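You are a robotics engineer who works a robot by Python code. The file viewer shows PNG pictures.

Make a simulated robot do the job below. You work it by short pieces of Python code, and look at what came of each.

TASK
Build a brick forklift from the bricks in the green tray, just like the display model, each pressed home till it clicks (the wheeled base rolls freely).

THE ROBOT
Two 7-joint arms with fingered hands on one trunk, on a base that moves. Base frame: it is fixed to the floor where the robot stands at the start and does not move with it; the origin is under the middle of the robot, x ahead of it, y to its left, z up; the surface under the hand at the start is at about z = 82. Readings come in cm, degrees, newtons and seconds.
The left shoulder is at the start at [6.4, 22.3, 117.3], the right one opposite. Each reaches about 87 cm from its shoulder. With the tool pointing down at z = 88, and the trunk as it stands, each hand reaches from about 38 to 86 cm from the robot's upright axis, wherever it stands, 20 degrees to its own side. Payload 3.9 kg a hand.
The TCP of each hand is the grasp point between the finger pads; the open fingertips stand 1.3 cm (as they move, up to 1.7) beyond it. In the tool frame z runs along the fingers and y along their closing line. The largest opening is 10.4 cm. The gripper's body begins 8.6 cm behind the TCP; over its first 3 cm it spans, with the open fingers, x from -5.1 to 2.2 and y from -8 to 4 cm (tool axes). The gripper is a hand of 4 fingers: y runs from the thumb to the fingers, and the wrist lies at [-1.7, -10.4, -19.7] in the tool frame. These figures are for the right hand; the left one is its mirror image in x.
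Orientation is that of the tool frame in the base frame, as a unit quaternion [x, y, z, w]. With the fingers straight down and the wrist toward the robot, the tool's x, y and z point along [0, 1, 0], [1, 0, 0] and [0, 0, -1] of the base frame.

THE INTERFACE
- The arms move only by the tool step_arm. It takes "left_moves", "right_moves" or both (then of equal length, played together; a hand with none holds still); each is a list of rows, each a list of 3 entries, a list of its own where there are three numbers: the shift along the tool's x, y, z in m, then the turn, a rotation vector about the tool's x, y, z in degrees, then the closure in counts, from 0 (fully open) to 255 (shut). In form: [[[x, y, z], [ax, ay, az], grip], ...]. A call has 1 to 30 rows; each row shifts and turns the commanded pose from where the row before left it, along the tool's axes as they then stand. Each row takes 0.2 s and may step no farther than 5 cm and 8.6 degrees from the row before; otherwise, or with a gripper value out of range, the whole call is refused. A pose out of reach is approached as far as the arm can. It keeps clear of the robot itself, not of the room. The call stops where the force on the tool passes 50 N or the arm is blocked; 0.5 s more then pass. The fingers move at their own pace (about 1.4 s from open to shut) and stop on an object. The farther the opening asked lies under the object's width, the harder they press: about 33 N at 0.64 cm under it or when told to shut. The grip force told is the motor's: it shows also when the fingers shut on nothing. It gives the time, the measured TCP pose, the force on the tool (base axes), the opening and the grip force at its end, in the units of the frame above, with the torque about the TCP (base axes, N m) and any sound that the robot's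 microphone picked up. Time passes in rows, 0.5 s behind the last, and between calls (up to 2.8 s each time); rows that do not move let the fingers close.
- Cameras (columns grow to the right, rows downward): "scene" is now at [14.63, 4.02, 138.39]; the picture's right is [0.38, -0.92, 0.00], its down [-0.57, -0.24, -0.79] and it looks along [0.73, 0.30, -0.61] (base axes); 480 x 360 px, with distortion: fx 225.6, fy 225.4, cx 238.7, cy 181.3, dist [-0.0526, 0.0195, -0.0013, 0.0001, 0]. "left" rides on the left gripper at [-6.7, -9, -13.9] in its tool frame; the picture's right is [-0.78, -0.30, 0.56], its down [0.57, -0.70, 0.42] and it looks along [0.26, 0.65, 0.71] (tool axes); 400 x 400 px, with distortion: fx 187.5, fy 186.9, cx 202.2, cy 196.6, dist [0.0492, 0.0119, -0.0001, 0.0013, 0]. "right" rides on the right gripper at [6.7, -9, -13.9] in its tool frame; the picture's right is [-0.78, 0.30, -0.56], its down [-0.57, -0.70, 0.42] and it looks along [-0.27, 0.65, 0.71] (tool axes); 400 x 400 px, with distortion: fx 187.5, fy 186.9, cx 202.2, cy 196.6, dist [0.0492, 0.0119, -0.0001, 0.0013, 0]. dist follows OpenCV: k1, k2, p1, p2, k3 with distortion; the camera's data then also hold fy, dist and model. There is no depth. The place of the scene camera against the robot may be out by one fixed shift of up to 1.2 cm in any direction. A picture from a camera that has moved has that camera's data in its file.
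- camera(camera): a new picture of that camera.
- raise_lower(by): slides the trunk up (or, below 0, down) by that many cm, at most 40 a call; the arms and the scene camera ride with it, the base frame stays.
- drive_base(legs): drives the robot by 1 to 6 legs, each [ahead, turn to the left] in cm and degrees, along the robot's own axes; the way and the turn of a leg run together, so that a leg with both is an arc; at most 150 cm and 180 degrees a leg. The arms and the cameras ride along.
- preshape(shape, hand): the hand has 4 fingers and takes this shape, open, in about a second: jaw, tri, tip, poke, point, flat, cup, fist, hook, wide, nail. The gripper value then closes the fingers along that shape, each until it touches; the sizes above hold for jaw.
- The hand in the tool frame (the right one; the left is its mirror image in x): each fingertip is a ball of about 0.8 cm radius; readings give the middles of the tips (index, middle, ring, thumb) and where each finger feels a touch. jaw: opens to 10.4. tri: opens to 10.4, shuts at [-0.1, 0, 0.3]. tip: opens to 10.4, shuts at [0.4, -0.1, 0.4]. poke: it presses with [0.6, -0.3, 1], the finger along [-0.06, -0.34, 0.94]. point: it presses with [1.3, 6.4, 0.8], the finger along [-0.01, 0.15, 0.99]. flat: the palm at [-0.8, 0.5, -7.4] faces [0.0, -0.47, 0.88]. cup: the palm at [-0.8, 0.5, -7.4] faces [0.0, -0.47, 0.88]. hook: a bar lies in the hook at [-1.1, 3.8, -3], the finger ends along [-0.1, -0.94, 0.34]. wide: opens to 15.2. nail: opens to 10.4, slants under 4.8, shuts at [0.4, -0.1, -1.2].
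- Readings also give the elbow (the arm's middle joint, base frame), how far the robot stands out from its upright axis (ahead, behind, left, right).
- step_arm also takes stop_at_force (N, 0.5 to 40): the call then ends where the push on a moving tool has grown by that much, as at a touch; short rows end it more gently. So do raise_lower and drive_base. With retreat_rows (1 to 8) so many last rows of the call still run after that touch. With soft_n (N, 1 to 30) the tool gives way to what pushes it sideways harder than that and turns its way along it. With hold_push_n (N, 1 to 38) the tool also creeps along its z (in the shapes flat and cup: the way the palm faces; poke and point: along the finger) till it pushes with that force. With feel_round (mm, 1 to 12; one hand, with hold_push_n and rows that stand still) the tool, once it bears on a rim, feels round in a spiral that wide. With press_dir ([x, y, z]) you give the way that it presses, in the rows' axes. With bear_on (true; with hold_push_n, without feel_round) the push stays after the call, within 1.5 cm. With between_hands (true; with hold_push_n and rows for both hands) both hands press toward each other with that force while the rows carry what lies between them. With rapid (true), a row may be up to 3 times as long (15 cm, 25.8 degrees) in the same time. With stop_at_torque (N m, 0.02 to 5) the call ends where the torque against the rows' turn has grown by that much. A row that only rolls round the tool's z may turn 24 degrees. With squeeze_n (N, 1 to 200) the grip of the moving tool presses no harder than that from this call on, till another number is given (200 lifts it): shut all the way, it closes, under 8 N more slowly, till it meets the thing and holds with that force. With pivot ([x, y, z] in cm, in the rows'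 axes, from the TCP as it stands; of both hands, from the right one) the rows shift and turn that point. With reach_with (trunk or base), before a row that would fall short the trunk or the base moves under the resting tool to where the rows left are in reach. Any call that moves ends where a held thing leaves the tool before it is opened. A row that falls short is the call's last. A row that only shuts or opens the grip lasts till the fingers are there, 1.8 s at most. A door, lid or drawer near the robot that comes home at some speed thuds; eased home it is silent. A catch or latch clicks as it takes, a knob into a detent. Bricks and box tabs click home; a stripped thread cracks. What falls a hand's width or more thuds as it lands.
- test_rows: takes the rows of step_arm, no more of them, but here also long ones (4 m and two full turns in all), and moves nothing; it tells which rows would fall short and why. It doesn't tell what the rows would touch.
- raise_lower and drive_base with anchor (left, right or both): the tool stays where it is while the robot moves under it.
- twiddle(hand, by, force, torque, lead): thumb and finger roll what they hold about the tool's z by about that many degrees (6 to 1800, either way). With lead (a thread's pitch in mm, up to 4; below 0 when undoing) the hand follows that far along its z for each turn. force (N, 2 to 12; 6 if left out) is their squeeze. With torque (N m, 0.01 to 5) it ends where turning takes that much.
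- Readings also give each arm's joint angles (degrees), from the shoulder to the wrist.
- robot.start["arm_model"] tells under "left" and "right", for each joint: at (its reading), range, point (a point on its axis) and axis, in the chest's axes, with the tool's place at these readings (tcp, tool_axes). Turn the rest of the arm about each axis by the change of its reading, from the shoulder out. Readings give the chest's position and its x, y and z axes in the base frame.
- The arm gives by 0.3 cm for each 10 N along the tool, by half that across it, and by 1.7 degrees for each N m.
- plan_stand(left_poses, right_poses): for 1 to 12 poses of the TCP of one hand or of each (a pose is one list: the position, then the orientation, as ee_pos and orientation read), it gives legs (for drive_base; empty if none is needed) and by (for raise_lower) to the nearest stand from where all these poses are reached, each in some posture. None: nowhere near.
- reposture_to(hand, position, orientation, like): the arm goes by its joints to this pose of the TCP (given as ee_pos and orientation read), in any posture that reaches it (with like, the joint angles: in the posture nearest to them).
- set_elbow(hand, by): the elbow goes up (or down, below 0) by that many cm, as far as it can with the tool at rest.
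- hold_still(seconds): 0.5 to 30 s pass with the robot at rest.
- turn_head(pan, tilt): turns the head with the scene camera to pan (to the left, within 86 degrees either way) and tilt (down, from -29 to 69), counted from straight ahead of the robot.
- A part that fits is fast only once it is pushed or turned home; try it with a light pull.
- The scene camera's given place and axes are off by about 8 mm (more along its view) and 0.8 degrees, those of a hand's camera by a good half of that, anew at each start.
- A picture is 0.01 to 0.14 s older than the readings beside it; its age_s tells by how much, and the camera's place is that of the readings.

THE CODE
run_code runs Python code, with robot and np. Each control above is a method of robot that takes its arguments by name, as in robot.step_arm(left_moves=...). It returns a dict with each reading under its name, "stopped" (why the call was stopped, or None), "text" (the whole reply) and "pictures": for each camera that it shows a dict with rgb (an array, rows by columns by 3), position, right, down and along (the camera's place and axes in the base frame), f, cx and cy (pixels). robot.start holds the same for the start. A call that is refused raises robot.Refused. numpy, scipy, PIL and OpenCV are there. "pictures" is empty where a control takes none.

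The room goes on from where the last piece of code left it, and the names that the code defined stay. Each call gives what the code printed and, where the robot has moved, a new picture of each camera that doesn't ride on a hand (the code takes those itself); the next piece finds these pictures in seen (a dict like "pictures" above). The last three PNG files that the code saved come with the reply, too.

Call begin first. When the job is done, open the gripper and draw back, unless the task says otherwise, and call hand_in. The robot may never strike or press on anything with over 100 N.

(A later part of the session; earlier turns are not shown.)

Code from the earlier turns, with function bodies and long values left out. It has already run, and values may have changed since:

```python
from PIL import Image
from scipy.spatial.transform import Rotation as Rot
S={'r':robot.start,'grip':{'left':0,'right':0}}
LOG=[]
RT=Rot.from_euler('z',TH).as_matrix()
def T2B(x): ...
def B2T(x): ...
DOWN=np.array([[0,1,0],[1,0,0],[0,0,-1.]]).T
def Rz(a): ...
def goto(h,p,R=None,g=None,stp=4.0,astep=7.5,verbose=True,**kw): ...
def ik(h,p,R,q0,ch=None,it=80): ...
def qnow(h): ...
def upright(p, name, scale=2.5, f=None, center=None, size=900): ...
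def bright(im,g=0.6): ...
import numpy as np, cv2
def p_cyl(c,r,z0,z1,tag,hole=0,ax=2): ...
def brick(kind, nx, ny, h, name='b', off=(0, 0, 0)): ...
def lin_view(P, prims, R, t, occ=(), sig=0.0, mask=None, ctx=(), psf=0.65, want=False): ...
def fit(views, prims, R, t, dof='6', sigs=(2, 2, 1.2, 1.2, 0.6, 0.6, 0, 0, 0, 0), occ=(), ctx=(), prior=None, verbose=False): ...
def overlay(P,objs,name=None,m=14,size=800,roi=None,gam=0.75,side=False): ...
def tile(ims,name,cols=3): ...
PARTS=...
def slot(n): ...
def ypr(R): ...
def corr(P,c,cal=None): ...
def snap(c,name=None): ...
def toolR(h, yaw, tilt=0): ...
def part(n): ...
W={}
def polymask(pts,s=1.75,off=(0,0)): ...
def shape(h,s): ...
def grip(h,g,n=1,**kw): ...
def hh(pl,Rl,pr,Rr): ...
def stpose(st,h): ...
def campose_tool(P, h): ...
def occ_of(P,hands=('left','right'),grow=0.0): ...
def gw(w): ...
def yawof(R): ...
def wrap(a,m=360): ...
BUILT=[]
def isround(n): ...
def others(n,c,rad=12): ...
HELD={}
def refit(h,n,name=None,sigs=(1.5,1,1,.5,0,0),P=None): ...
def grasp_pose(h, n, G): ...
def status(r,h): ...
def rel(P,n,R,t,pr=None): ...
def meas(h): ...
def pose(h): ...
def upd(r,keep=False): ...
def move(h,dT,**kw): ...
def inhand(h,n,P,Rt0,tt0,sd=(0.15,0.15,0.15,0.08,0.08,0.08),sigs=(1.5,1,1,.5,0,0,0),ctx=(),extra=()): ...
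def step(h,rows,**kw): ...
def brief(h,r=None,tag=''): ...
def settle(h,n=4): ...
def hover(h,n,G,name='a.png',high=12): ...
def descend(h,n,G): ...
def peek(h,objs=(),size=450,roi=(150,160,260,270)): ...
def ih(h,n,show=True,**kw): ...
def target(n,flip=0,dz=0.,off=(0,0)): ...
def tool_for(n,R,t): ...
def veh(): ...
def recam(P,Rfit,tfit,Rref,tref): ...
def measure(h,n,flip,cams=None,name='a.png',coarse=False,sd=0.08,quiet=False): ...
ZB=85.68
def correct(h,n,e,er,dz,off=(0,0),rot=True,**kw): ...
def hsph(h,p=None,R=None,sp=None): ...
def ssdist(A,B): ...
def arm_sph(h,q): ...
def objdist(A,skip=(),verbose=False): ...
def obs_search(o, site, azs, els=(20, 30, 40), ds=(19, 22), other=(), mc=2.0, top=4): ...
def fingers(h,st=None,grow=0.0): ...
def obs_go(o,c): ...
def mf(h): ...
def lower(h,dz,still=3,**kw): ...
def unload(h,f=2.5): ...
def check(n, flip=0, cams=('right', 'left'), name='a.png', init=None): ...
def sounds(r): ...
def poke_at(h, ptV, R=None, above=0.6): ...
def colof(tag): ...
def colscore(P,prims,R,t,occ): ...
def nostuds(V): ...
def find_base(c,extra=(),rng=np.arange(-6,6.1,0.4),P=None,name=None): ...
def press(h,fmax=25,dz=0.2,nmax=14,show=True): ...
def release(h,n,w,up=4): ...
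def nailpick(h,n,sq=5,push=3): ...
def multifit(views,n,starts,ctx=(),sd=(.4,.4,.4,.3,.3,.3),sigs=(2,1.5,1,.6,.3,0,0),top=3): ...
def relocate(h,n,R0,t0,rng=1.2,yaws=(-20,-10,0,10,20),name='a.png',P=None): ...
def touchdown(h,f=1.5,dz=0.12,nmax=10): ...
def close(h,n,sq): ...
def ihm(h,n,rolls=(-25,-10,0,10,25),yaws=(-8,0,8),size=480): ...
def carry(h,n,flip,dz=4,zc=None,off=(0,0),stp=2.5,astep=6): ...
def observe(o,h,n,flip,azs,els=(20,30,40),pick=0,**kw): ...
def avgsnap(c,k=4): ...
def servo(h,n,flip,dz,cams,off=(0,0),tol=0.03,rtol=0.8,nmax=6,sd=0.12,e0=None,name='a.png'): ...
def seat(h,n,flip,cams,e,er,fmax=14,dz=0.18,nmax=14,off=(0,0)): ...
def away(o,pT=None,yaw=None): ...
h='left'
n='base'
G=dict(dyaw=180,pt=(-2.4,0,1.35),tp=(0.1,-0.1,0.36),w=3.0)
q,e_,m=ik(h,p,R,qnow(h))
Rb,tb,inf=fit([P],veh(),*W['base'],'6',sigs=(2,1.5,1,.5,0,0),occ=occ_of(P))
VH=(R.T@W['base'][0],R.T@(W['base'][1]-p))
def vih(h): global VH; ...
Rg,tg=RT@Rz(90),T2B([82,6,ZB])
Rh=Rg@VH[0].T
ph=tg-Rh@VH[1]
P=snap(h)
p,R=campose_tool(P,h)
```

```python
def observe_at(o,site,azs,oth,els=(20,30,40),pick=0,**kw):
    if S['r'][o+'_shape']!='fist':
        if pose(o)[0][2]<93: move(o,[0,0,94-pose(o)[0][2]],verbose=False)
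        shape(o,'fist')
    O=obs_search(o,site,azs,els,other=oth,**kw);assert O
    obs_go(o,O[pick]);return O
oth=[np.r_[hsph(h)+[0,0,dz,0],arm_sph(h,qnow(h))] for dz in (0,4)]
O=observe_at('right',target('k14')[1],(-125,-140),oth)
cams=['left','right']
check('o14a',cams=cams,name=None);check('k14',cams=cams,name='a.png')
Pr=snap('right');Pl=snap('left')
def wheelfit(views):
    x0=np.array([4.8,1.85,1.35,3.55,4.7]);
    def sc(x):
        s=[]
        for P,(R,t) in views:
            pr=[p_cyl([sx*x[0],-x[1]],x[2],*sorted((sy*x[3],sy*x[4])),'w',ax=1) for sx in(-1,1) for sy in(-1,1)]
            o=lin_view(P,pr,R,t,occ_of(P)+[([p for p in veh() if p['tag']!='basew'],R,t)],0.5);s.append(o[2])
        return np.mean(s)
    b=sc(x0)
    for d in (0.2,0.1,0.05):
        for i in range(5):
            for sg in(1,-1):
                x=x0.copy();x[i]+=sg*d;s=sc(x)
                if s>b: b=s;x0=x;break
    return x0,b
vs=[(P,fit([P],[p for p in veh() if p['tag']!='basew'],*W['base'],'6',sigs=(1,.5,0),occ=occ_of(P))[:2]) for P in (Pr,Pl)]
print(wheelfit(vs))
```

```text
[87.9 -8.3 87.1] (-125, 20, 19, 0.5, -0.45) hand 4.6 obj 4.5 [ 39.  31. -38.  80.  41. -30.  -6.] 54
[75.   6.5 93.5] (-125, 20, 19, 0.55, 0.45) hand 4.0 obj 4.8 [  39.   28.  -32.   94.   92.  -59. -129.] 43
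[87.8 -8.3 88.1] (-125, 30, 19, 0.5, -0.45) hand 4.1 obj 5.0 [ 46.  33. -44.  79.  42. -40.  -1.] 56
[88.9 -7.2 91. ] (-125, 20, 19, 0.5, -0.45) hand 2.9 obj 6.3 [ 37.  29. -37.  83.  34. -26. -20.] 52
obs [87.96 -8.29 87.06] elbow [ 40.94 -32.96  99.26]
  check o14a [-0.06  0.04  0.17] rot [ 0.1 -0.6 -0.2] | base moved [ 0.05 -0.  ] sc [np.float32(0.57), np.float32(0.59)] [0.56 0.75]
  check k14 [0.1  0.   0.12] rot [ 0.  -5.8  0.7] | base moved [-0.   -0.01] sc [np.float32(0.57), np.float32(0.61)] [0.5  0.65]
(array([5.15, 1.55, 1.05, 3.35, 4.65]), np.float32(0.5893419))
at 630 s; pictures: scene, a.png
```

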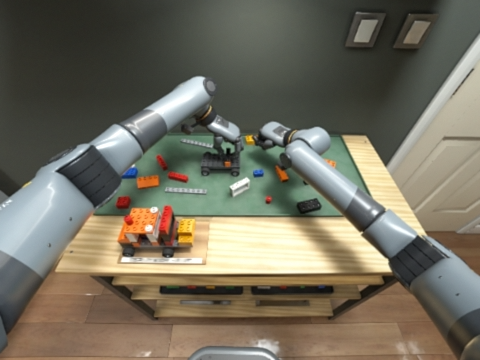

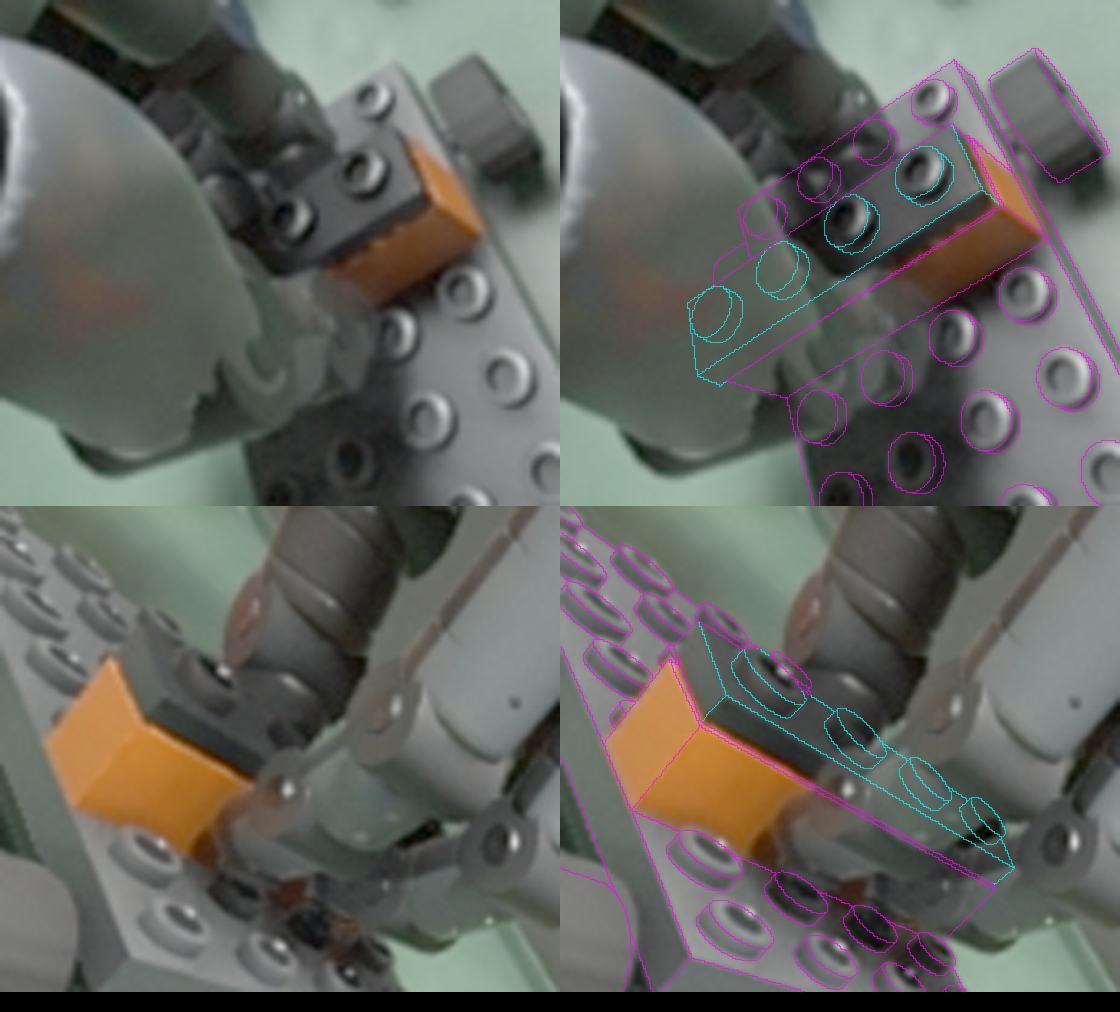

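```python
WX=5.0;WZ=1.85;WR=1.5;WY0=3.35;WY1=4.85
WHEELS=[p for p in brick('base',8,4,0,'base') if p['tag']=='basew']
def assembly(names,base=True):
    P=[p for p in brick('base',8,4,0,'base') if p['tag']!='basew'] if base else []
    for n in names: P+=brick(*PARTS[n][:4],n,slot(n))
    return P
_oth0=others
def others(n,c,rad=12): return _oth0(n,c,rad)+[(WHEELS,*W['base'])]
class Halt(Exception): pass
def touches(h): return [t for t in S['r'].get(h+'_touch',[]) if t]
def release(h,n,w,up=4):
    unload(h,0.5);k0=len(LOG);grip(h,gw(w));settle(h,4);brief(h,tag='  opened')
    if touches(h) or any('heard' in t for t in LOG[k0:]): raise Halt('finger still touches or a sound came')
    for d in (0.5,1.0):
        lower(h,-d,still=6)
        if touches(h) or mf(h)[2]<-0.55 or any('heard' in t for t in LOG[k0:]): brief(h);raise Halt('something hangs on')
    move(h,[0,0,up-1.5],stp=1.5,verbose=False,stop_at_force=4);HELD.pop(n,None)
    if n!='base': W[n]=(np.eye(3),np.zeros(3))
    settle(h,2)
release(h,'base',2.9,5)
BUILT.remove('k14');find_base(h,['k14'],rng=np.arange(-1.2,1.3,.4));e,er=check('k14',cams=cams,name='a.png',init=target('k14',0,0.05))
def zoom(c,n,width=8,size=700,gam=0.5,k=3,cen=None):
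    P=avgsnap(c,k);cen=target(n)[1]+[0,0,0.3] if cen is None else cen
    return bright(upright(P,None,center=cen,size=size,f=size*np.linalg.norm(cen-P['position'])/width),gam)
tile([zoom(c,'k14') for c in cams],'b.png',2)
```

```text
T [81.63  3.63 87.33] F [-0.9 -0.1  1.4] M [ 0.04 -0.01  0.03] w 1.04 gf 8.6 tips [[-0.69, 1.26, 0.49], [1.15, 1.33, 0.38], [-0.01, -1.5, 0.27]] {'mean force': [-0.71, -0.56, 1.18], 'touch': [[-0.83, 0.64, 0.43], [1.11, 0.73, 0.4], None, [0.0, -0.84, 0.31]]} 
  opened T [81.65  3.62 87.29] F [0.1 1.4 0. ] M [ 0.    0.   -0.02] w 2.76 gf 0.1 tips [[-0.91, 2.19, 0.47], [1.08, 2.16, 0.36], [0.1, -2.38, 0.25]] {'mean force': [0.33, 0.1, 0.02]} 
base [81.91  6.04 85.68] yaw 90.2 coarse 0.0 rolled [-0.02  0.02] [0.6] col 2164
  check k14 [0.03 0.   0.05] rot [ 0.5 -3.6  0.1] | base moved [0.02 0.04] sc [np.float32(0.66), np.float32(0.71)] [0.64 0.57]
at 639 s; pictures: scene, a.png, b.png
```

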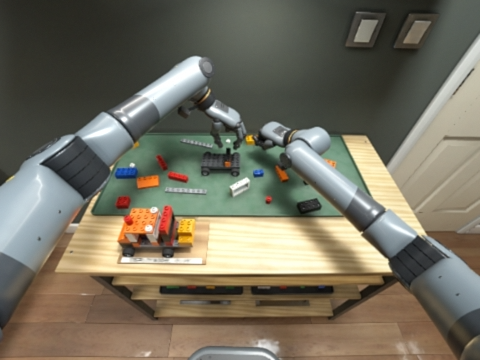

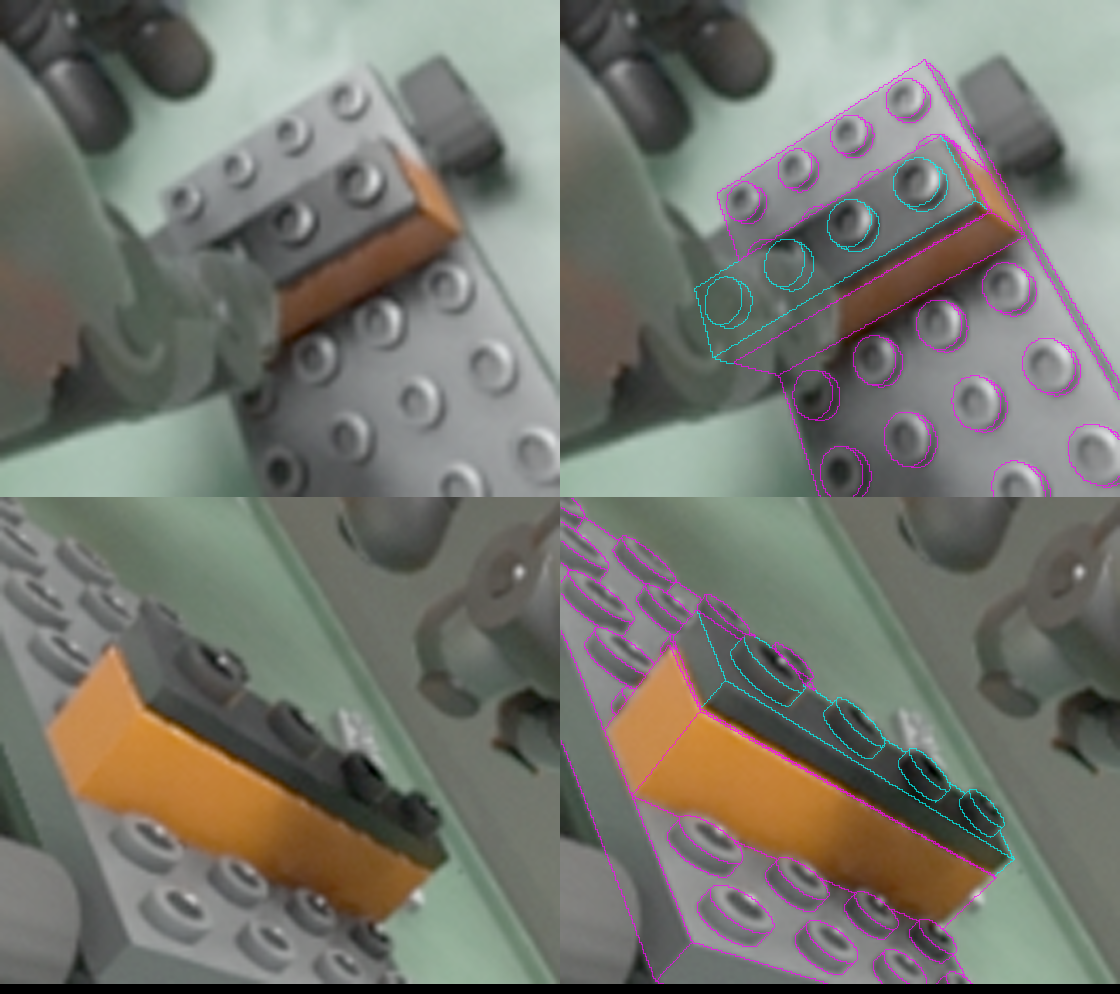

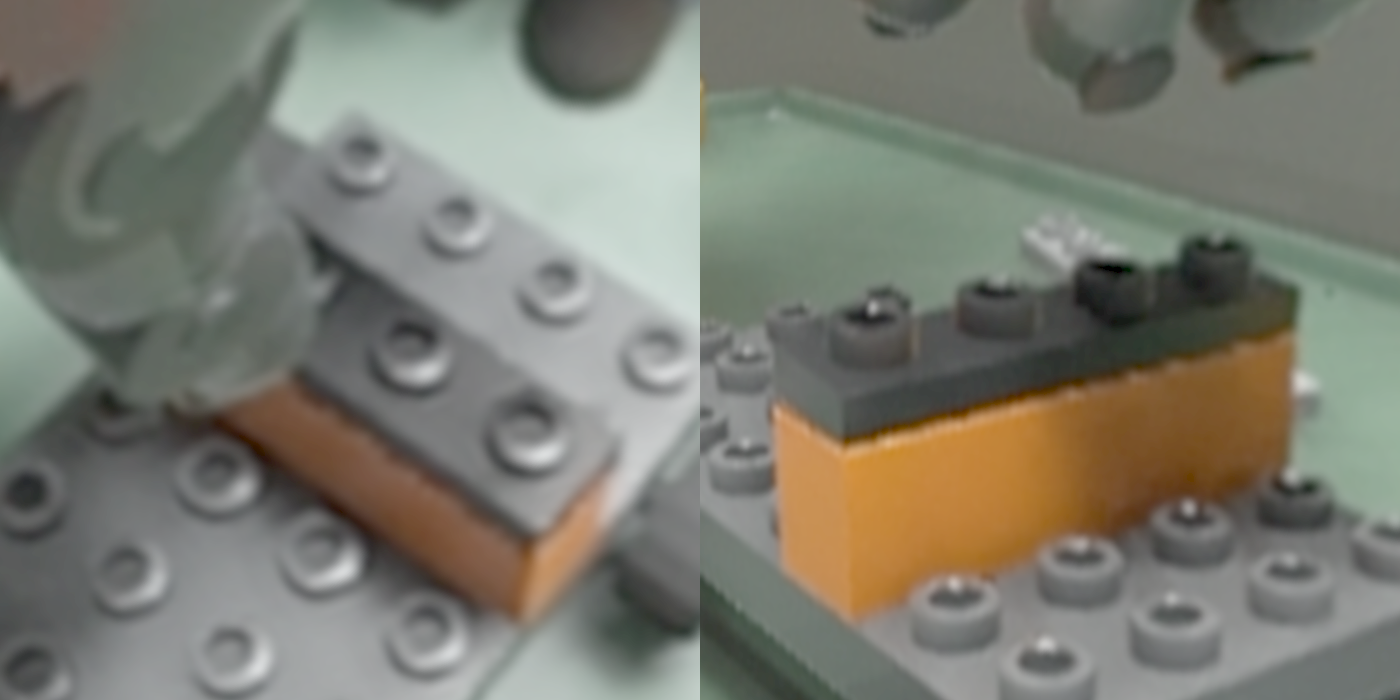

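```python
BUILT.append('k14')
grip(h,gw(0.35),squeeze_n=10);settle(h);brief(h)
ft=np.array(S['r'][h+'_fingertips']);mid=np.array([0.1,((ft[0,1]+ft[1,1])/2+ft[3,1])/2,0.36])
Rb,tb=W['base'];R=Rb@Rz(180)@DOWN;p=tb+Rb@(slot('k14')+[0,0,0.64+1.5])-R@mid
goto(h,p,R,stp=1.5,stop_at_force=3);settle(h);brief(h)
heard=press(h,20,dz=0.22,nmax=14);brief(h)
tile([zoom(c,'k14') for c in cams],'b.png',2)
```

```text
T [81.78  3.45 92.34] F [-0.7 -0.4  0.3] M [-0.   -0.01 -0.01] w 0.34 gf 0.1 tips [[-0.76, 0.94, 0.46], [1.08, 1.01, 0.4], [0.02, -1.03, 0.34]] {'mean force': [0.24, 0.17, -0.11]} 
left at T [81.8   3.67 90.07] err 0.06 0.1 F [-0.1, 0.5, 0.3] w 0.34
 T [81.86  3.77 90.08] F [-0.8 -0.6  0.3] M [ 0.02 -0.02 -0.01] w 0.34 gf 0.1 tips [[-0.76, 0.94, 0.46], [1.08, 1.01, 0.4], [0.02, -1.03, 0.34]] {'mean force': [-0.02, -0.03, 0.13]} 
  z 89.84 F [0.2 0.1 0.1] touch z [] [] 
  z 89.59 F [ 0.3 -0.5  0.4] touch z [] [] 
  z 89.45 F [ 0.6 -0.2  0.5] touch z [None, None, None, 0.81] [] 
  z 89.33 F [-0.  -0.1  1.6] touch z [None, 0.79, None, 0.94] [] 
  z 89.22 F [0.3 0.2 4.6] touch z [0.81, 1.04, None, 0.82] [] 
  z 89.18 F [0.4 0.2 7.6] touch z [0.9, 1.02, None, 0.83] [] 
  EXTRA {'heard': 'click'}
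  z 89.08 F [ 0.5 -0.   9.6] touch z [0.63, 0.94, None, 0.86] ['heard: click'] 
 T [81.79  3.71 89.08] F [0.2 0.2 8.2] M [ 0.02 -0.05 -0.05] w 0.69 gf 4.3 tips [[-0.83, 0.87, 0.23], [1.11, 0.9, 0.26], [0.02, -0.87, 0.13]] {'mean force': [0.5, 0.16, 9.58], 'touch': [[-0.69, 0.31, 0.63], [1.12, 0.5, 0.94], None, [0.11, -0.93, 0.86]]}
at 650 s; pictures: scene, b.png
```

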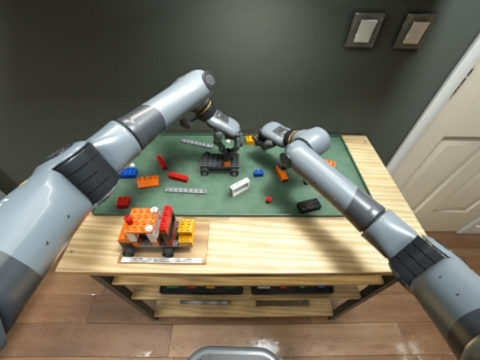

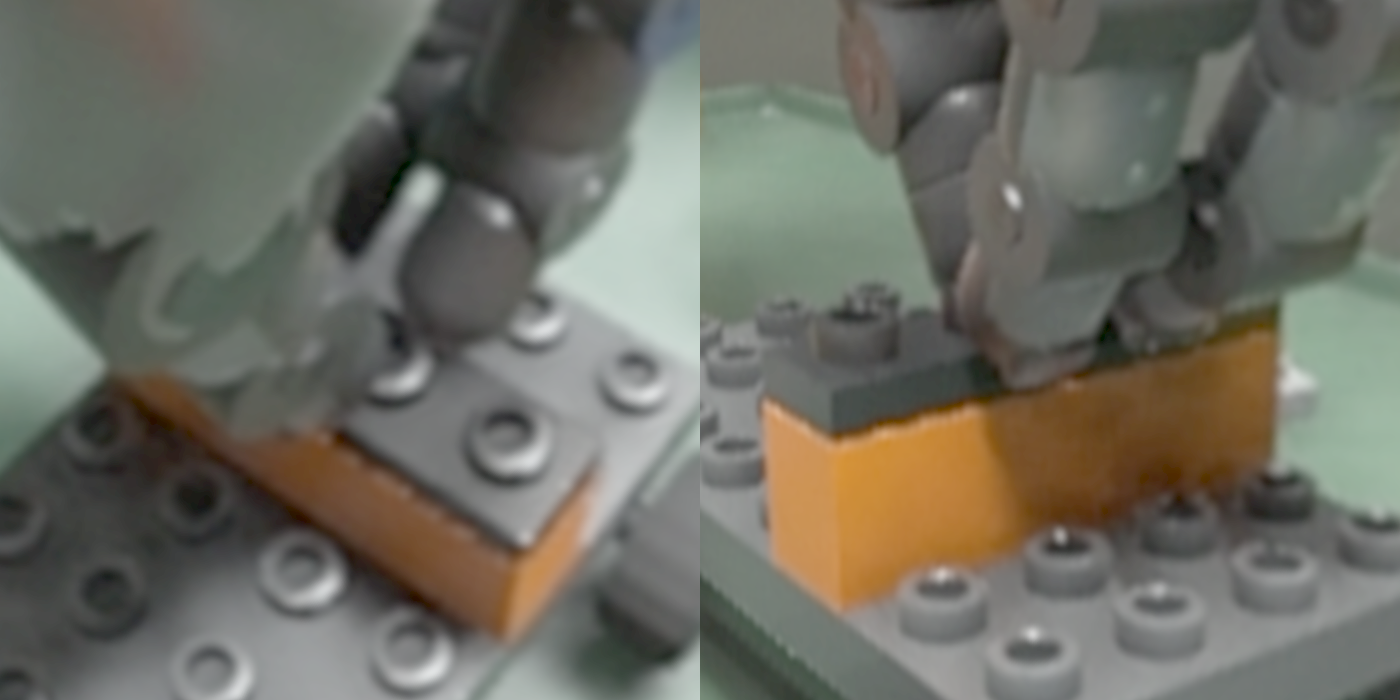

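```python
def liftoff(h,up=4):
    k0=len(LOG);unload(h,0.5)
    for d in (0.5,0.8):
        lower(h,-d,still=6)
    if touches(h) or mf(h)[2]<-0.55 or any('pop' in t or 'thud' in t for t in LOG[k0:]): brief(h);raise Halt('something hangs on')
    move(h,[0,0,up-1.3],stp=1.5,verbose=False,stop_at_force=4);settle(h,2)
liftoff(h)
find_base(h,rng=np.arange(-1.2,1.3,.4));e,er=check('k14',cams=cams,name='a.png',init=target('k14',0,0.0))
print([l for t in LOG[-12:] for l in t.split('\n') if 'heard' in l])
```

```text
T [81.83  3.77 89.12] F [-0.4  0.3  0.8] M [ 0.05  0.04 -0.03] w 0.55 gf 8.9 tips [[-0.67, 0.79, 0.31], [1.11, 0.9, 0.26], [0.02, -0.87, 0.13]] {'mean force': [0.0, 0.06, 0.74], 'touch': [[-0.76, 0.27, 0.58], [1.15, 0.63, 1.09], None, [0.37, -0.93, 0.99]]} 
  EXTRA {'stopped in row 3 (left hand)': 'the held thing left the tool; the commanded pose is now the measured one'}
base [81.81  6.34 85.68] yaw 90.0 coarse 0.4 rolled [0.28 0.05] [0.61] col 2112
  check k14 [0.01 0.04 0.  ] rot [ 1.3 -1.1  0.6] | base moved [0. 0.] sc [np.float32(0.66), np.float32(0.73)] [0.46 0.6 ]
['heard: click']
at 657 s; pictures: scene, a.png
```

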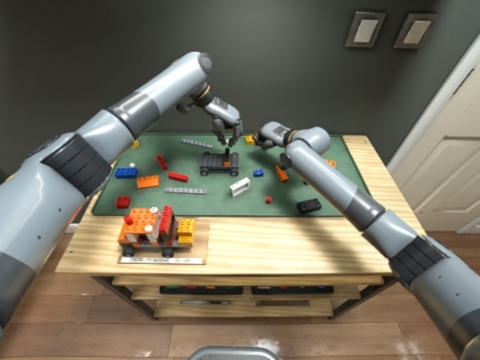

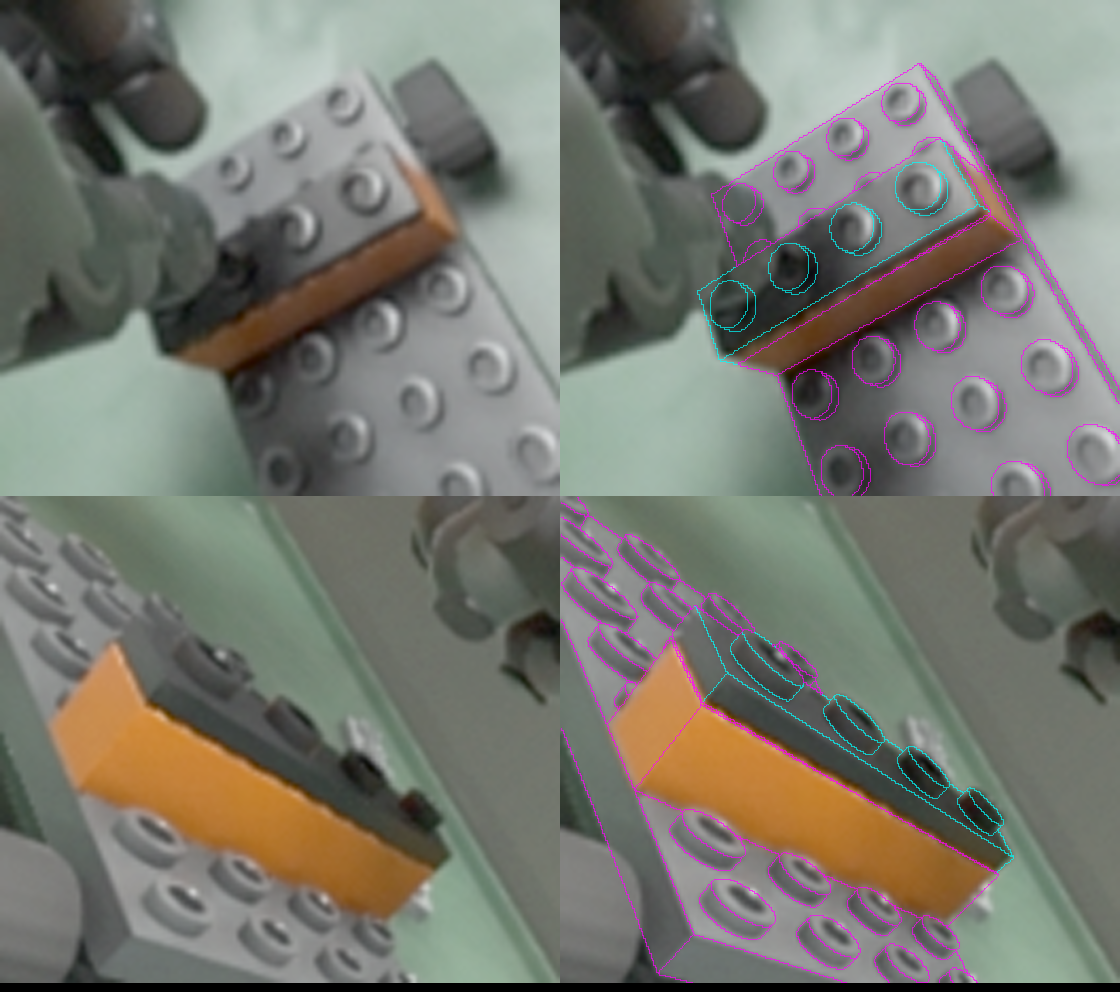

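```python
away('left');away('right',[70,-20,100],70)
h='right';n='k24';shape(h,'tip')
G=dict(dyaw=-98,pt=(0,0,1.05),tp=(0.52,-0.1,0.36),w=7.5,hov=3.5)
hover(h,n,G,None);Pa=descend(h,n,G)
if abs(mf(h)[2])>1: raise Halt('contact')
def liftclose(h,n,w0,sq=4,dz=0.06,k=8):
    if w0: grip(h,gw(w0),squeeze_n=sq);settle(h,3);brief(h,tag='  pre')
    Pa=snap(h);p,R=campose_tool(Pa,h);HELD[n]=(h,R.T@W[n][0],R.T@(W[n][1]-p));R=pose(h)[1]
    r=step(h,[[(R.T@[0,0,dz/100]).tolist(),[0,0,0],255]]*k,squeeze_n=sq);brief(h,r,'  shut');r=settle(h,4);brief(h,r,'  ')
liftclose(h,n,6.8)
Image.fromarray(ihm(h,n,rolls=(0,),yaws=(-4,4))).save('a.png')
```

```text
right at T [ 65.78 -20.8   87.44] err 0.03 0.1 F [0.2, -0.1, -0.9] w 7.62
refit k24 [ 65.3  -20.84  82.5 ] yaw -163.8 moved [0.01 0.14 0.  ] -0.1 [0.42]
 T [ 65.85 -20.45  83.84] F [-0.6 -0.1  0.2] M [-0.    0.02  0.  ] w 7.62 gf 0.1 tips [[1.1, 4.38, 0.48], [-1.03, -0.3, -4.63], [0.07, -4.62, 0.3]] {'mean force': [0.18, 0.08, -0.14]} 
in tool [ 0.39 -0.17  0.28] want (0.52, -0.1, 0.36) dyaw -0.4 [0.38]
  pre T [ 65.85 -20.45  83.85] F [-0.8  0.1 -0.6] M [-0.02 -0.02  0.04] w 6.86 gf 0.0 tips [[1.09, 4.06, 0.38], [-1.03, -0.3, -4.63], [0.03, -4.21, 0.33]] {'mean force': [-0.26, -0.12, -0.14]} 
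  shut T [ 65.62 -20.68  84.48] F [-2.3 -0.1  5.8] M [0.08 0.06 0.06] w 5.51 gf 3.8 tips [[1.05, 3.32, 0.4], [-1.09, -0.28, -5.3], [0.03, -3.83, 0.31]] {} 
   T [ 65.81 -20.6   85.05] F [ 0.   2.  10.5] M [ 0.02  0.08 -0.01] w 4.35 gf 4.1 tips [[0.92, 2.67, 0.36], [-1.09, -0.28, -5.3], [-0.01, -3.07, 0.36]] {'mean force': [-1.26, 0.31, 10.5], 'touch': [[0.9, 2.69, 0.77], None, None, [-0.03, -3.24, 0.86]]} 
  ih 0.28 [ 0.17 -0.24  1.51] [-2.6 -2.8  1.9] z 83.39
  ih 0.26 [ 0.36 -0.4   1.53] [ 0.3  1.5 -3.8] z 83.36
at 686 s; pictures: scene, a.png
```

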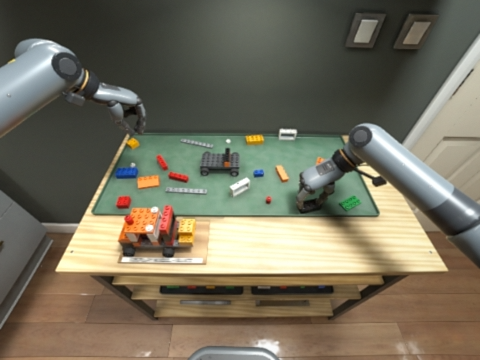

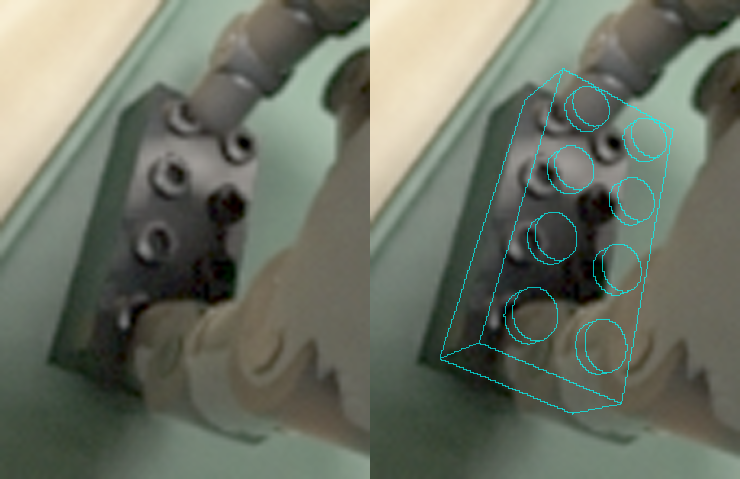

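```python
HELD.pop(n);grip(h,gw(7.8));settle(h);brief(h);move(h,[0,0,3],stp=1,verbose=False);settle(h)
refit(h,n,'a.png',sigs=(2.5,2,1.5,1,.5,0,0))
G['pt']=(0,0,1.05);Pa=descend(h,n,G)
P0_=snap(h)
def jitter(h,n,k=4):
    out=[]
    for i in range(k):
        r=settle(h,2);P=snap(h);Q=dict(P0_,rgb=P['rgb'],state=P['state'])
        R2,t2,inf=fit([Q],part(n),*W[n],'6',sigs=(1,.5,0,0),occ=occ_of(Q,(h,)),prior=(*W[n],(.2,.2,.2,.1,.1,.1)))
        print('   F',B2T(r[h+'_wrist_force']).round(1),'mean',mf(h).round(1),'z',r[h+'_ee_pos'][2],'w',r[h+'_gripper_width'],'gf',r[h+'_grasp_force'],'tips',[r[h+'_fingertips'][j][1:] for j in(0,3)],'touch',len(touches(h)),'| brick',B2T(t2-W[n][1]),np.degrees(B2T(Rot.from_matrix(R2@W[n][0].T).as_rotvec())).round(1))
jitter(h,n,2)
for w in (6.7,6.3,5.95):
    grip(h,gw(w),squeeze_n=3);print(w);jitter(h,n)
```

```text
T [ 65.91 -20.51  85.42] F [-0.8  0.4  5.7] M [-0.28 -0.04 -0.04] w 7.61 gf 0.0 tips [[1.06, 4.61, 0.42], [-1.19, -0.37, -4.68], [-0.06, -4.87, 0.18]] {'mean force': [-0.12, -0.26, 4.06]} 
right at T [ 65.77 -20.78  87.41] err 0.67 0.2 F [-0.3, 0.8, 0.4] w 7.62
refit k24 [ 65.18 -20.55  82.5 ] yaw -165.1 moved [-0.3   0.32  0.  ] -1.8 [0.63]
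  EXTRA {'stopped in row 1 (right hand)': "the force on the tool changed by as much as was asked; the commanded pose now lies on the row's line, as far along as the tool got"}
STOP stopped in row 1 (right hand): the force on the tool changed by as much as was asked; the commanded pose now lies on the row's line, as far along as the tool got
right at T [ 65.66 -20.28  84.84] err 0.94 1.5 F [1.4, -0.9, 4.1] w 7.85
 T [ 65.69 -20.26  84.88] F [ 0.8 -1.   7.4] M [-0.37 -0.02  0.01] w 7.86 gf 0.0 tips [[1.06, 4.61, 0.42], [-1.19, -0.37, -4.68], [0.02, -5.01, 0.24]] {'mean force': [-0.05, -0.87, 5.72]} 
in tool [ 0.61 -0.12  1.4 ] want (0.52, -0.1, 0.36) dyaw -0.5 [0.6]
   F [ 0.1 -0.   7.4] mean [-0.1 -0.8  6. ] z 84.88 w 7.86 gf 0.0 tips [[4.61, 0.42], [-5.01, 0.24]] touch 0 | brick [-0.04 -0.02  0.01] [-0.5  1.4 -0.6]
   F [-0.7 -0.6  8.2] mean [ 0.3 -1.   6.1] z 84.89 w 7.86 gf 0.0 tips [[4.61, 0.42], [-5.01, 0.24]] touch 0 | brick [-0.02  0.    0.01] [-0.4  1.  -0.5]
6.7
   F [ 0.7 -2.3  7.2] mean [ 0.9 -1.9  5.9] z 84.84 w 7.2 gf 0.0 tips [[3.99, 0.52], [-4.58, 0.28]] touch 0 | brick [-0.    0.    0.04] [-0.7  2.3 -0.1]
   F [ 1.8 -2.2  6.3] mean [ 1.  -2.   5.6] z 84.82 w 7.01 gf 0.1 tips [[3.99, 0.52], [-4.6, 0.23]] touch 0 | brick [-0.02  0.02  0.07] [-0.2  3.1 -0.4]
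   F [ 0.8 -1.7  7.7] mean [ 1.2 -2.1  5.8] z 84.84 w 7.15 gf 0.0 tips [[3.99, 0.52], [-4.59, 0.33]] touch 0 | brick [-0.03  0.03  0.11] [2.2 2.  0.2]
   F [ 0.8 -1.8  7.6] mean [ 1.  -1.9  6.3] z 84.85 w 7.15 gf 0.1 tips [[3.99, 0.52], [-4.59, 0.33]] touch 0 | brick [-0.05  0.04  0.06] [-1.2  2.1 -0.8]
6.3
   F [-0.3 -1.4  5.3] mean [ 0.7 -2.   6.4] z 84.86 w 6.56 gf 0.1 tips [[3.67, 0.53], [-4.29, 0.25]] touch 1 | brick [ 0.03 -0.02  0.04] [-2.   2.4 -0.1]
   F [ 0.9 -1.   7.4] mean [ 0.4 -1.1  6.3] z 84.87 w 6.56 gf 0.1 tips [[3.81, 0.46], [-4.29, 0.25]] touch 0 | brick [ 0.01 -0.    0.05] [-2.2  2.  -0.3]
   F [ 0.8 -1.   8.4] mean [ 0.6 -1.5  6.1] z 84.86 w 6.56 gf 0.0 tips [[3.81, 0.46], [-4.29, 0.25]] touch 0 | brick [ 0.01 -0.03  0.05] [-2.3  2.1 -0.3]
   F [ 0.6 -1.6  7.1] mean [ 0.8 -1.4  6.1] z 84.86 w 6.56 gf 0.1 tips [[3.81, 0.46], [-4.29, 0.25]] touch 0 | brick [0.01 0.   0.06] [-0.8  2.3  0.2]
5.95
   F [ 0.1 -0.   8.8] mean [ 1.2 -1.2  6.6] z 84.87 w 6.28 gf 0.0 tips [[3.63, 0.61], [-4.14, 0.2]] touch 0 | brick [-0.02  0.09  0.04] [-2.4  0.3 -0.1]
   F [-0.  -0.6  8.2] mean [ 0.6 -1.5  6.4] z 84.88 w 6.28 gf 0.1 tips [[3.63, 0.61], [-4.09, 0.28]] touch 0 | brick [0.   0.01 0.04] [-2.   1.4 -0.3]
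   F [ 0.9 -1.1  8. ] mean [ 0.7 -1.4  6.8] z 84.88 w 6.28 gf 0.1 tips [[3.63, 0.61], [-4.09, 0.28]] touch 0 | brick [0.02 0.05 0.05] [-0.9  0.1  0.4]
   F [ 0.2 -0.7  8.7] mean [ 0.8 -1.   6.1] z 84.88 w 6.28 gf 0.0 tips [[3.63, 0.61], [-4.09, 0.28]] touch 0 | brick [0.   0.06 0.05] [-2.4 -0.  -0. ]
at 707 s; pictures: scene, a.png
```

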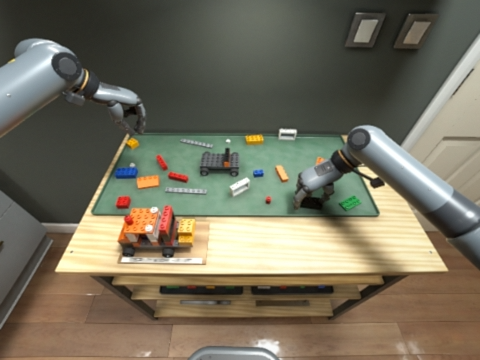

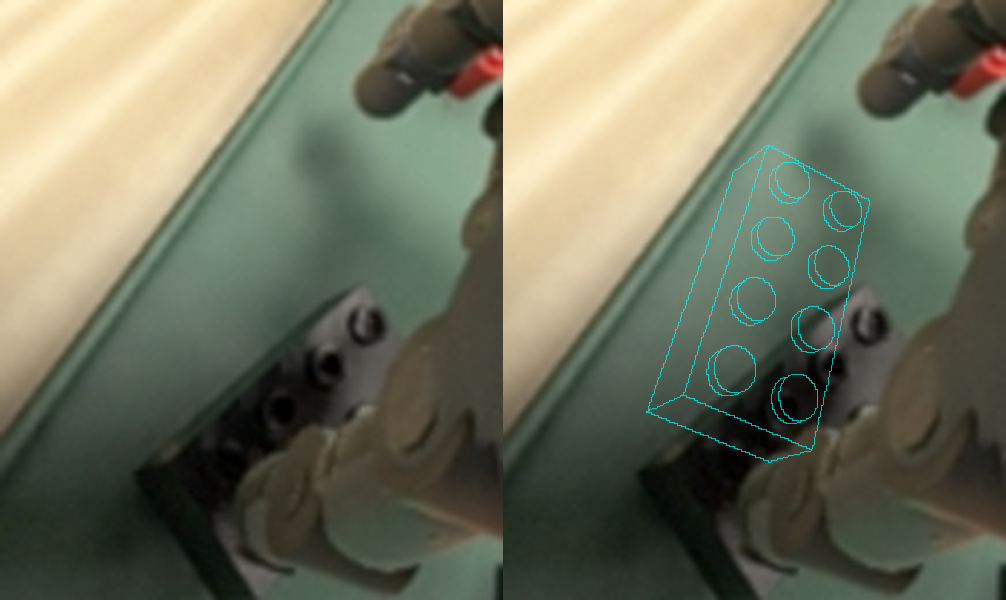

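```python
lower(h,-0.8);brief(h);move(h,[0,0,5],stp=1.5,verbose=False);settle(h);brief(h)
relocate(h,n,Rz(-20)@W[n][0],W[n][1]+T2B([1.5,-3,0]),rng=2.4,yaws=(-20,-10,0,10),name='a.png');
print(B2T(W['kwin'][1]),B2T(W['green'][1]))
```

```text
T [ 65.54 -20.45  85.41] F [0.4 0.  4. ] M [-0.15 -0.03  0.01] w 6.17 gf 0.1 tips [[0.98, 3.63, 0.61], [-1.12, -0.32, -4.5], [-0.01, -3.87, 0.29]] {'mean force': [0.21, -0.22, 2.26]} 
 T [ 65.71 -20.34  90.57] F [ 0.2 -0.1  0.1] M [-0.01  0.05 -0.01] w 6.13 gf 0.0 tips [[0.98, 3.63, 0.61], [-1.12, -0.32, -4.5], [0.03, -3.85, 0.3]] {'mean force': [0.24, -0.04, 0.18]} 
refit k24 [ 66.45 -21.32  82.5 ] yaw 174.1 moved [-0.24 -0.32  0.  ] -1.4 [0.54]
[ 75.68 -24.25  82.5 ] [ 67.36 -33.8   82.5 ]
at 710 s; pictures: scene, a.png
```

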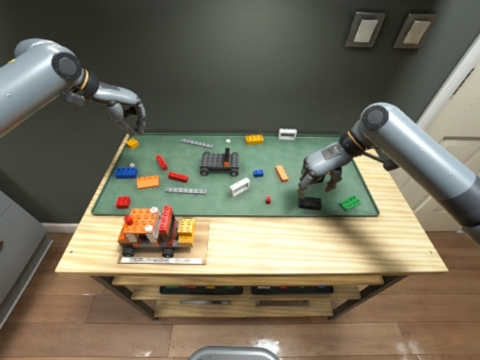

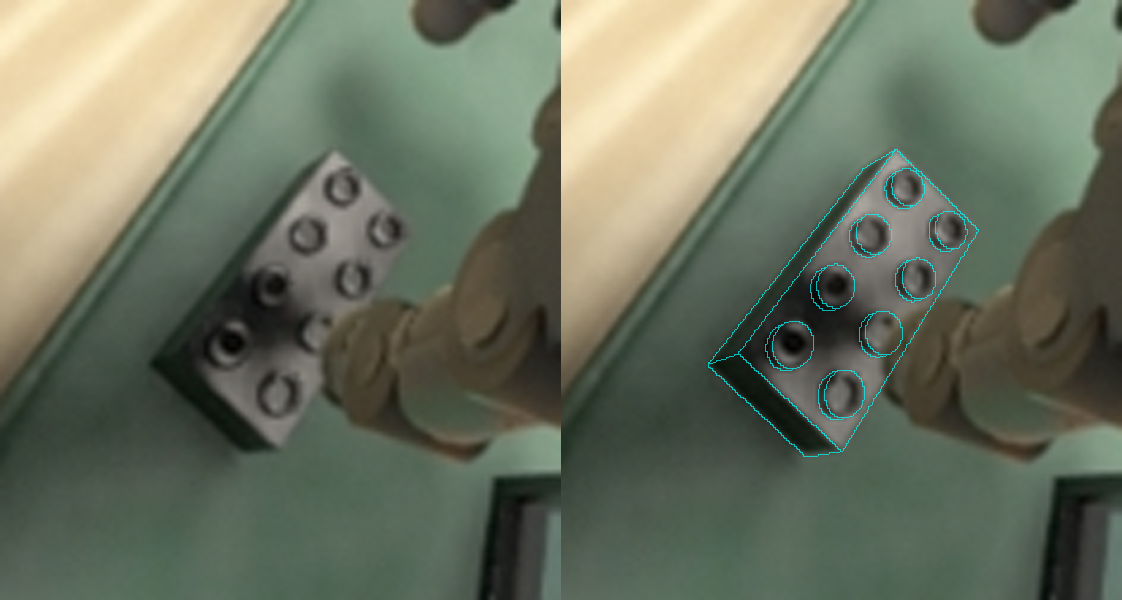

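```python
shape(h,'tri')
G=dict(dyaw=-90,pt=(0,0,1.15),tp=(0.2,-0.1,0.36),w=7.7,hov=3.5)
hover(h,n,G,None,high=5);Pa=descend(h,n,G)
if abs(mf(h)[2])>1: raise Halt('contact')
def centre(h,n,G,P):
    p,R=campose_tool(P,h);R2,t2=W[n];d=R.T@(t2+R2@np.array(G['pt'],float)-p)-G['tp'];d[2]=0
    if np.linalg.norm(d)>0.08: goto(h,pose(h)[0]+R@d*0.8,verbose=False);settle(h,2)
def snatch(h,n,wd,inter=0.8,sq=10,gap=0.35,ups=(0.03,0.3,0.8,0.5),g2=255):
    grip(h,gw(wd+gap),squeeze_n=sq);settle(h,3);brief(h,tag='  pre')
    Pa=snap(h);p,R=campose_tool(Pa,h);HELD[n]=(h,R.T@W[n][0],R.T@(W[n][1]-p));R=pose(h)[1];g=gw(wd-inter)
    rows=[[(R.T@[0,0,u/100]).tolist(),[0,0,0],g] for u in ups]+[[(R.T@[0,0,0.001]).tolist(),[0,0,0],g2 or g]]*2
    r=step(h,rows,squeeze_n=sq);brief(h,r,'  snatch');r=settle(h,4);brief(h,r,'  ')
centre(h,n,G,Pa);snatch(h,n,6.4)
Image.fromarray(ihm(h,n,rolls=(0,),yaws=(-3,3))).save('a.png')
```

```text
right at T [ 66.7  -21.26  87.48] err 0.06 0.1 F [0.0, -1.0, 0.2] w 7.84
refit k24 [ 66.4  -21.33  82.5 ] yaw 174.4 moved [-0.06 -0.01  0.  ] 0.3 [0.47]
 T [ 66.64 -21.17  84.02] F [-0.3  0.7 -0.2] M [-0.01 -0.02 -0.01] w 7.84 gf 0.0 tips [[1.13, 4.58, 0.37], [-1.11, 4.73, 0.46], [0.03, -4.71, 0.36]] {'mean force': [-0.13, -0.03, -0.08]} 
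in tool [0.15 0.04 0.35] want (0.2, -0.1, 0.36) dyaw -0.4 [0.4]
  pre T [ 66.64 -21.17  84.03] F [-0.2  0.8 -0.6] M [ 0.01 -0.04  0.  ] w 6.78 gf 0.1 tips [[1.07, 4.26, 0.43], [-1.05, 3.96, 0.35], [0.05, -4.15, 0.28]] {'mean force': [-0.02, -0.31, -0.13]} 
  snatch T [ 66.57 -21.24  85.79] F [ 0.   0.6 -0.2] M [-0.03 -0.01  0.01] w 5.15 gf 10.1 tips [[1.01, 3.4, 0.35], [-1.12, 3.39, 0.4], [-0.01, -3.37, 0.32]] {'touch': [[0.98, 3.25, 0.4], [-1.13, 3.22, 0.43], None, [0.01, -3.21, 0.25]]} 
   T [ 66.58 -21.25  85.78] F [-0.2  0.5 -0.1] M [-0.01  0.   -0.04] w 5.14 gf 9.7 tips [[1.01, 3.4, 0.35], [-1.12, 3.39, 0.4], [0.01, -3.53, 0.35]] {'mean force': [-0.13, 0.07, -0.14], 'touch': [[1.04, 3.21, 0.39], [-1.12, 3.14, 0.35], None, [-0.1, -3.21, 0.29]]} 
  ih 0.39 [ 0.38 -0.03  1.45] [-0.8  3.9  0.5] z 84.34
  ih 0.38 [ 0.44 -0.05  1.44] [-1.   5.3  0.8] z 84.36
at 723 s; pictures: scene, a.png
```

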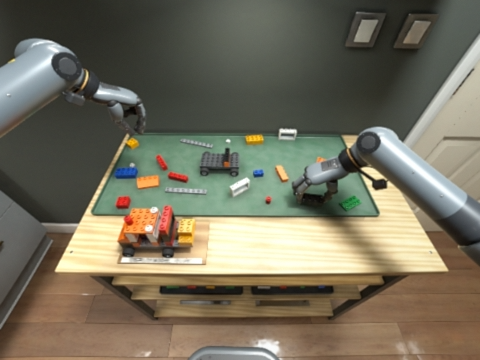

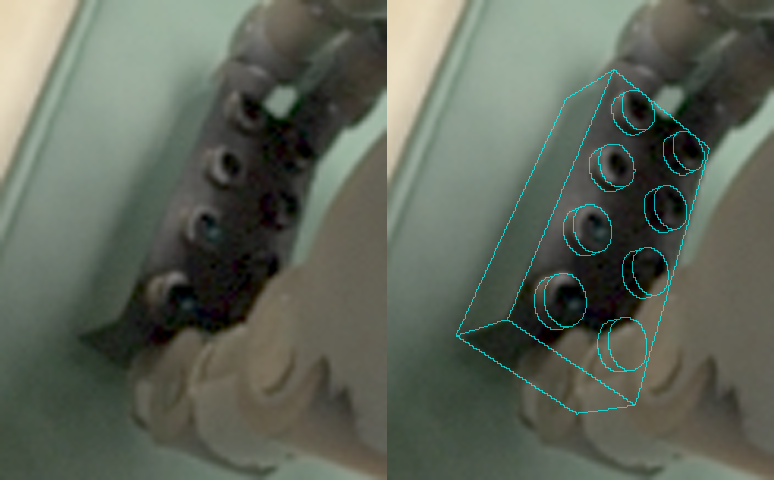

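```python
grip(h,255,squeeze_n=6);settle(h);brief(h)
HELD[n]=(h,(Rz(-90)@DOWN).T,np.array([0.2,-0.03,1.5]))
move(h,[0,0,4],stp=1.5,verbose=False);Image.fromarray(ihm(h,n,rolls=(0,),yaws=(-3,3))).save('b.png')
carry(h,n,0,4,zc=93,off=(-0.3,0))
find_base(h,rng=np.arange(-1.2,1.3,.4))
O=observe('left',h,n,0,(110,125,140),els=(30,40))
cams=['right','left'];e,er=measure(h,n,0,cams,sd=0.2)
```

```text
T [ 66.57 -21.24  85.78] F [-0.1  0.4 -0.2] M [ 0.01 -0.01  0.01] w 5.23 gf 6.1 tips [[0.96, 3.49, 0.4], [-1.12, 3.39, 0.4], [0.01, -3.53, 0.35]] {'mean force': [-0.01, 0.25, -0.02], 'touch': [[1.02, 3.2, 0.42], [-1.11, 3.13, 0.4], None, [0.04, -3.19, 0.34]]} 
  ih 0.41 [0.13 0.16 1.76] [-0.4  0.6  0.1] z 88.12
  ih 0.41 [0.13 0.15 1.76] [-0.2  0.5  0.1] z 88.12
carry to [81.66  1.13 91.44] yaw 0 [ 61.  23. -57.  80.  30. -78.  63.] 0.0 37
  to other arm 13.7
 T [81.66  1.18 91.39] F [ 0.3  0.1 -0.1] M [ 0.01  0.01 -0.01] w 5.23 gf 5.7 tips [[1.0, 3.43, 0.43], [-1.12, 3.39, 0.4], [0.01, -3.53, 0.35]] {'mean force': [0.35, 0.05, -0.3], 'touch': [[0.96, 3.16, 0.42], [-1.04, 3.26, 0.43], None, [0.02, -3.19, 0.28]]} 
base [82.13  6.39 85.68] yaw 89.5 coarse 0.0 rolled [ 0.05 -0.32] [0.61] col 1625
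[91.1 11.4 87.6] (110, 30, 19, 0.5, -0.45) hand 4.6 obj 3.4 [ 54.  31. -39.  60.  80. -42. -49.] 54
[90.2 13.8 89.1] (110, 30, 22, 0.5, -0.45) hand 6.0 obj 4.3 [ 52.  36. -37.  66.  80. -44. -48.] 59
[87.1 15.2 89.9] (125, 30, 22, 0.5, -0.45) hand 3.7 obj 4.6 [ 45.  46. -47.  87.  51. -34.  -8.] 57
[89.5 14.2 89.2] (110, 40, 22, 0.5, -0.45) hand 3.6 obj 4.6 [ 59.  35. -44.  62.  74. -52. -33.] 58
obs [91.06 11.41 87.58] elbow [ 46.5   31.94 106.22]
  err [-0.24  0.18  4.  ] rot [-0.6 -0.6 -0.1] | base moved [ 0.   -0.04] inhand [0.15 0.13 1.68] chg [ 0.02 -0.03 -0.08] sc [np.float32(0.67), np.float32(0.45)] [0.55 0.46]
at 741 s; pictures: scene, b.png, a.png
```

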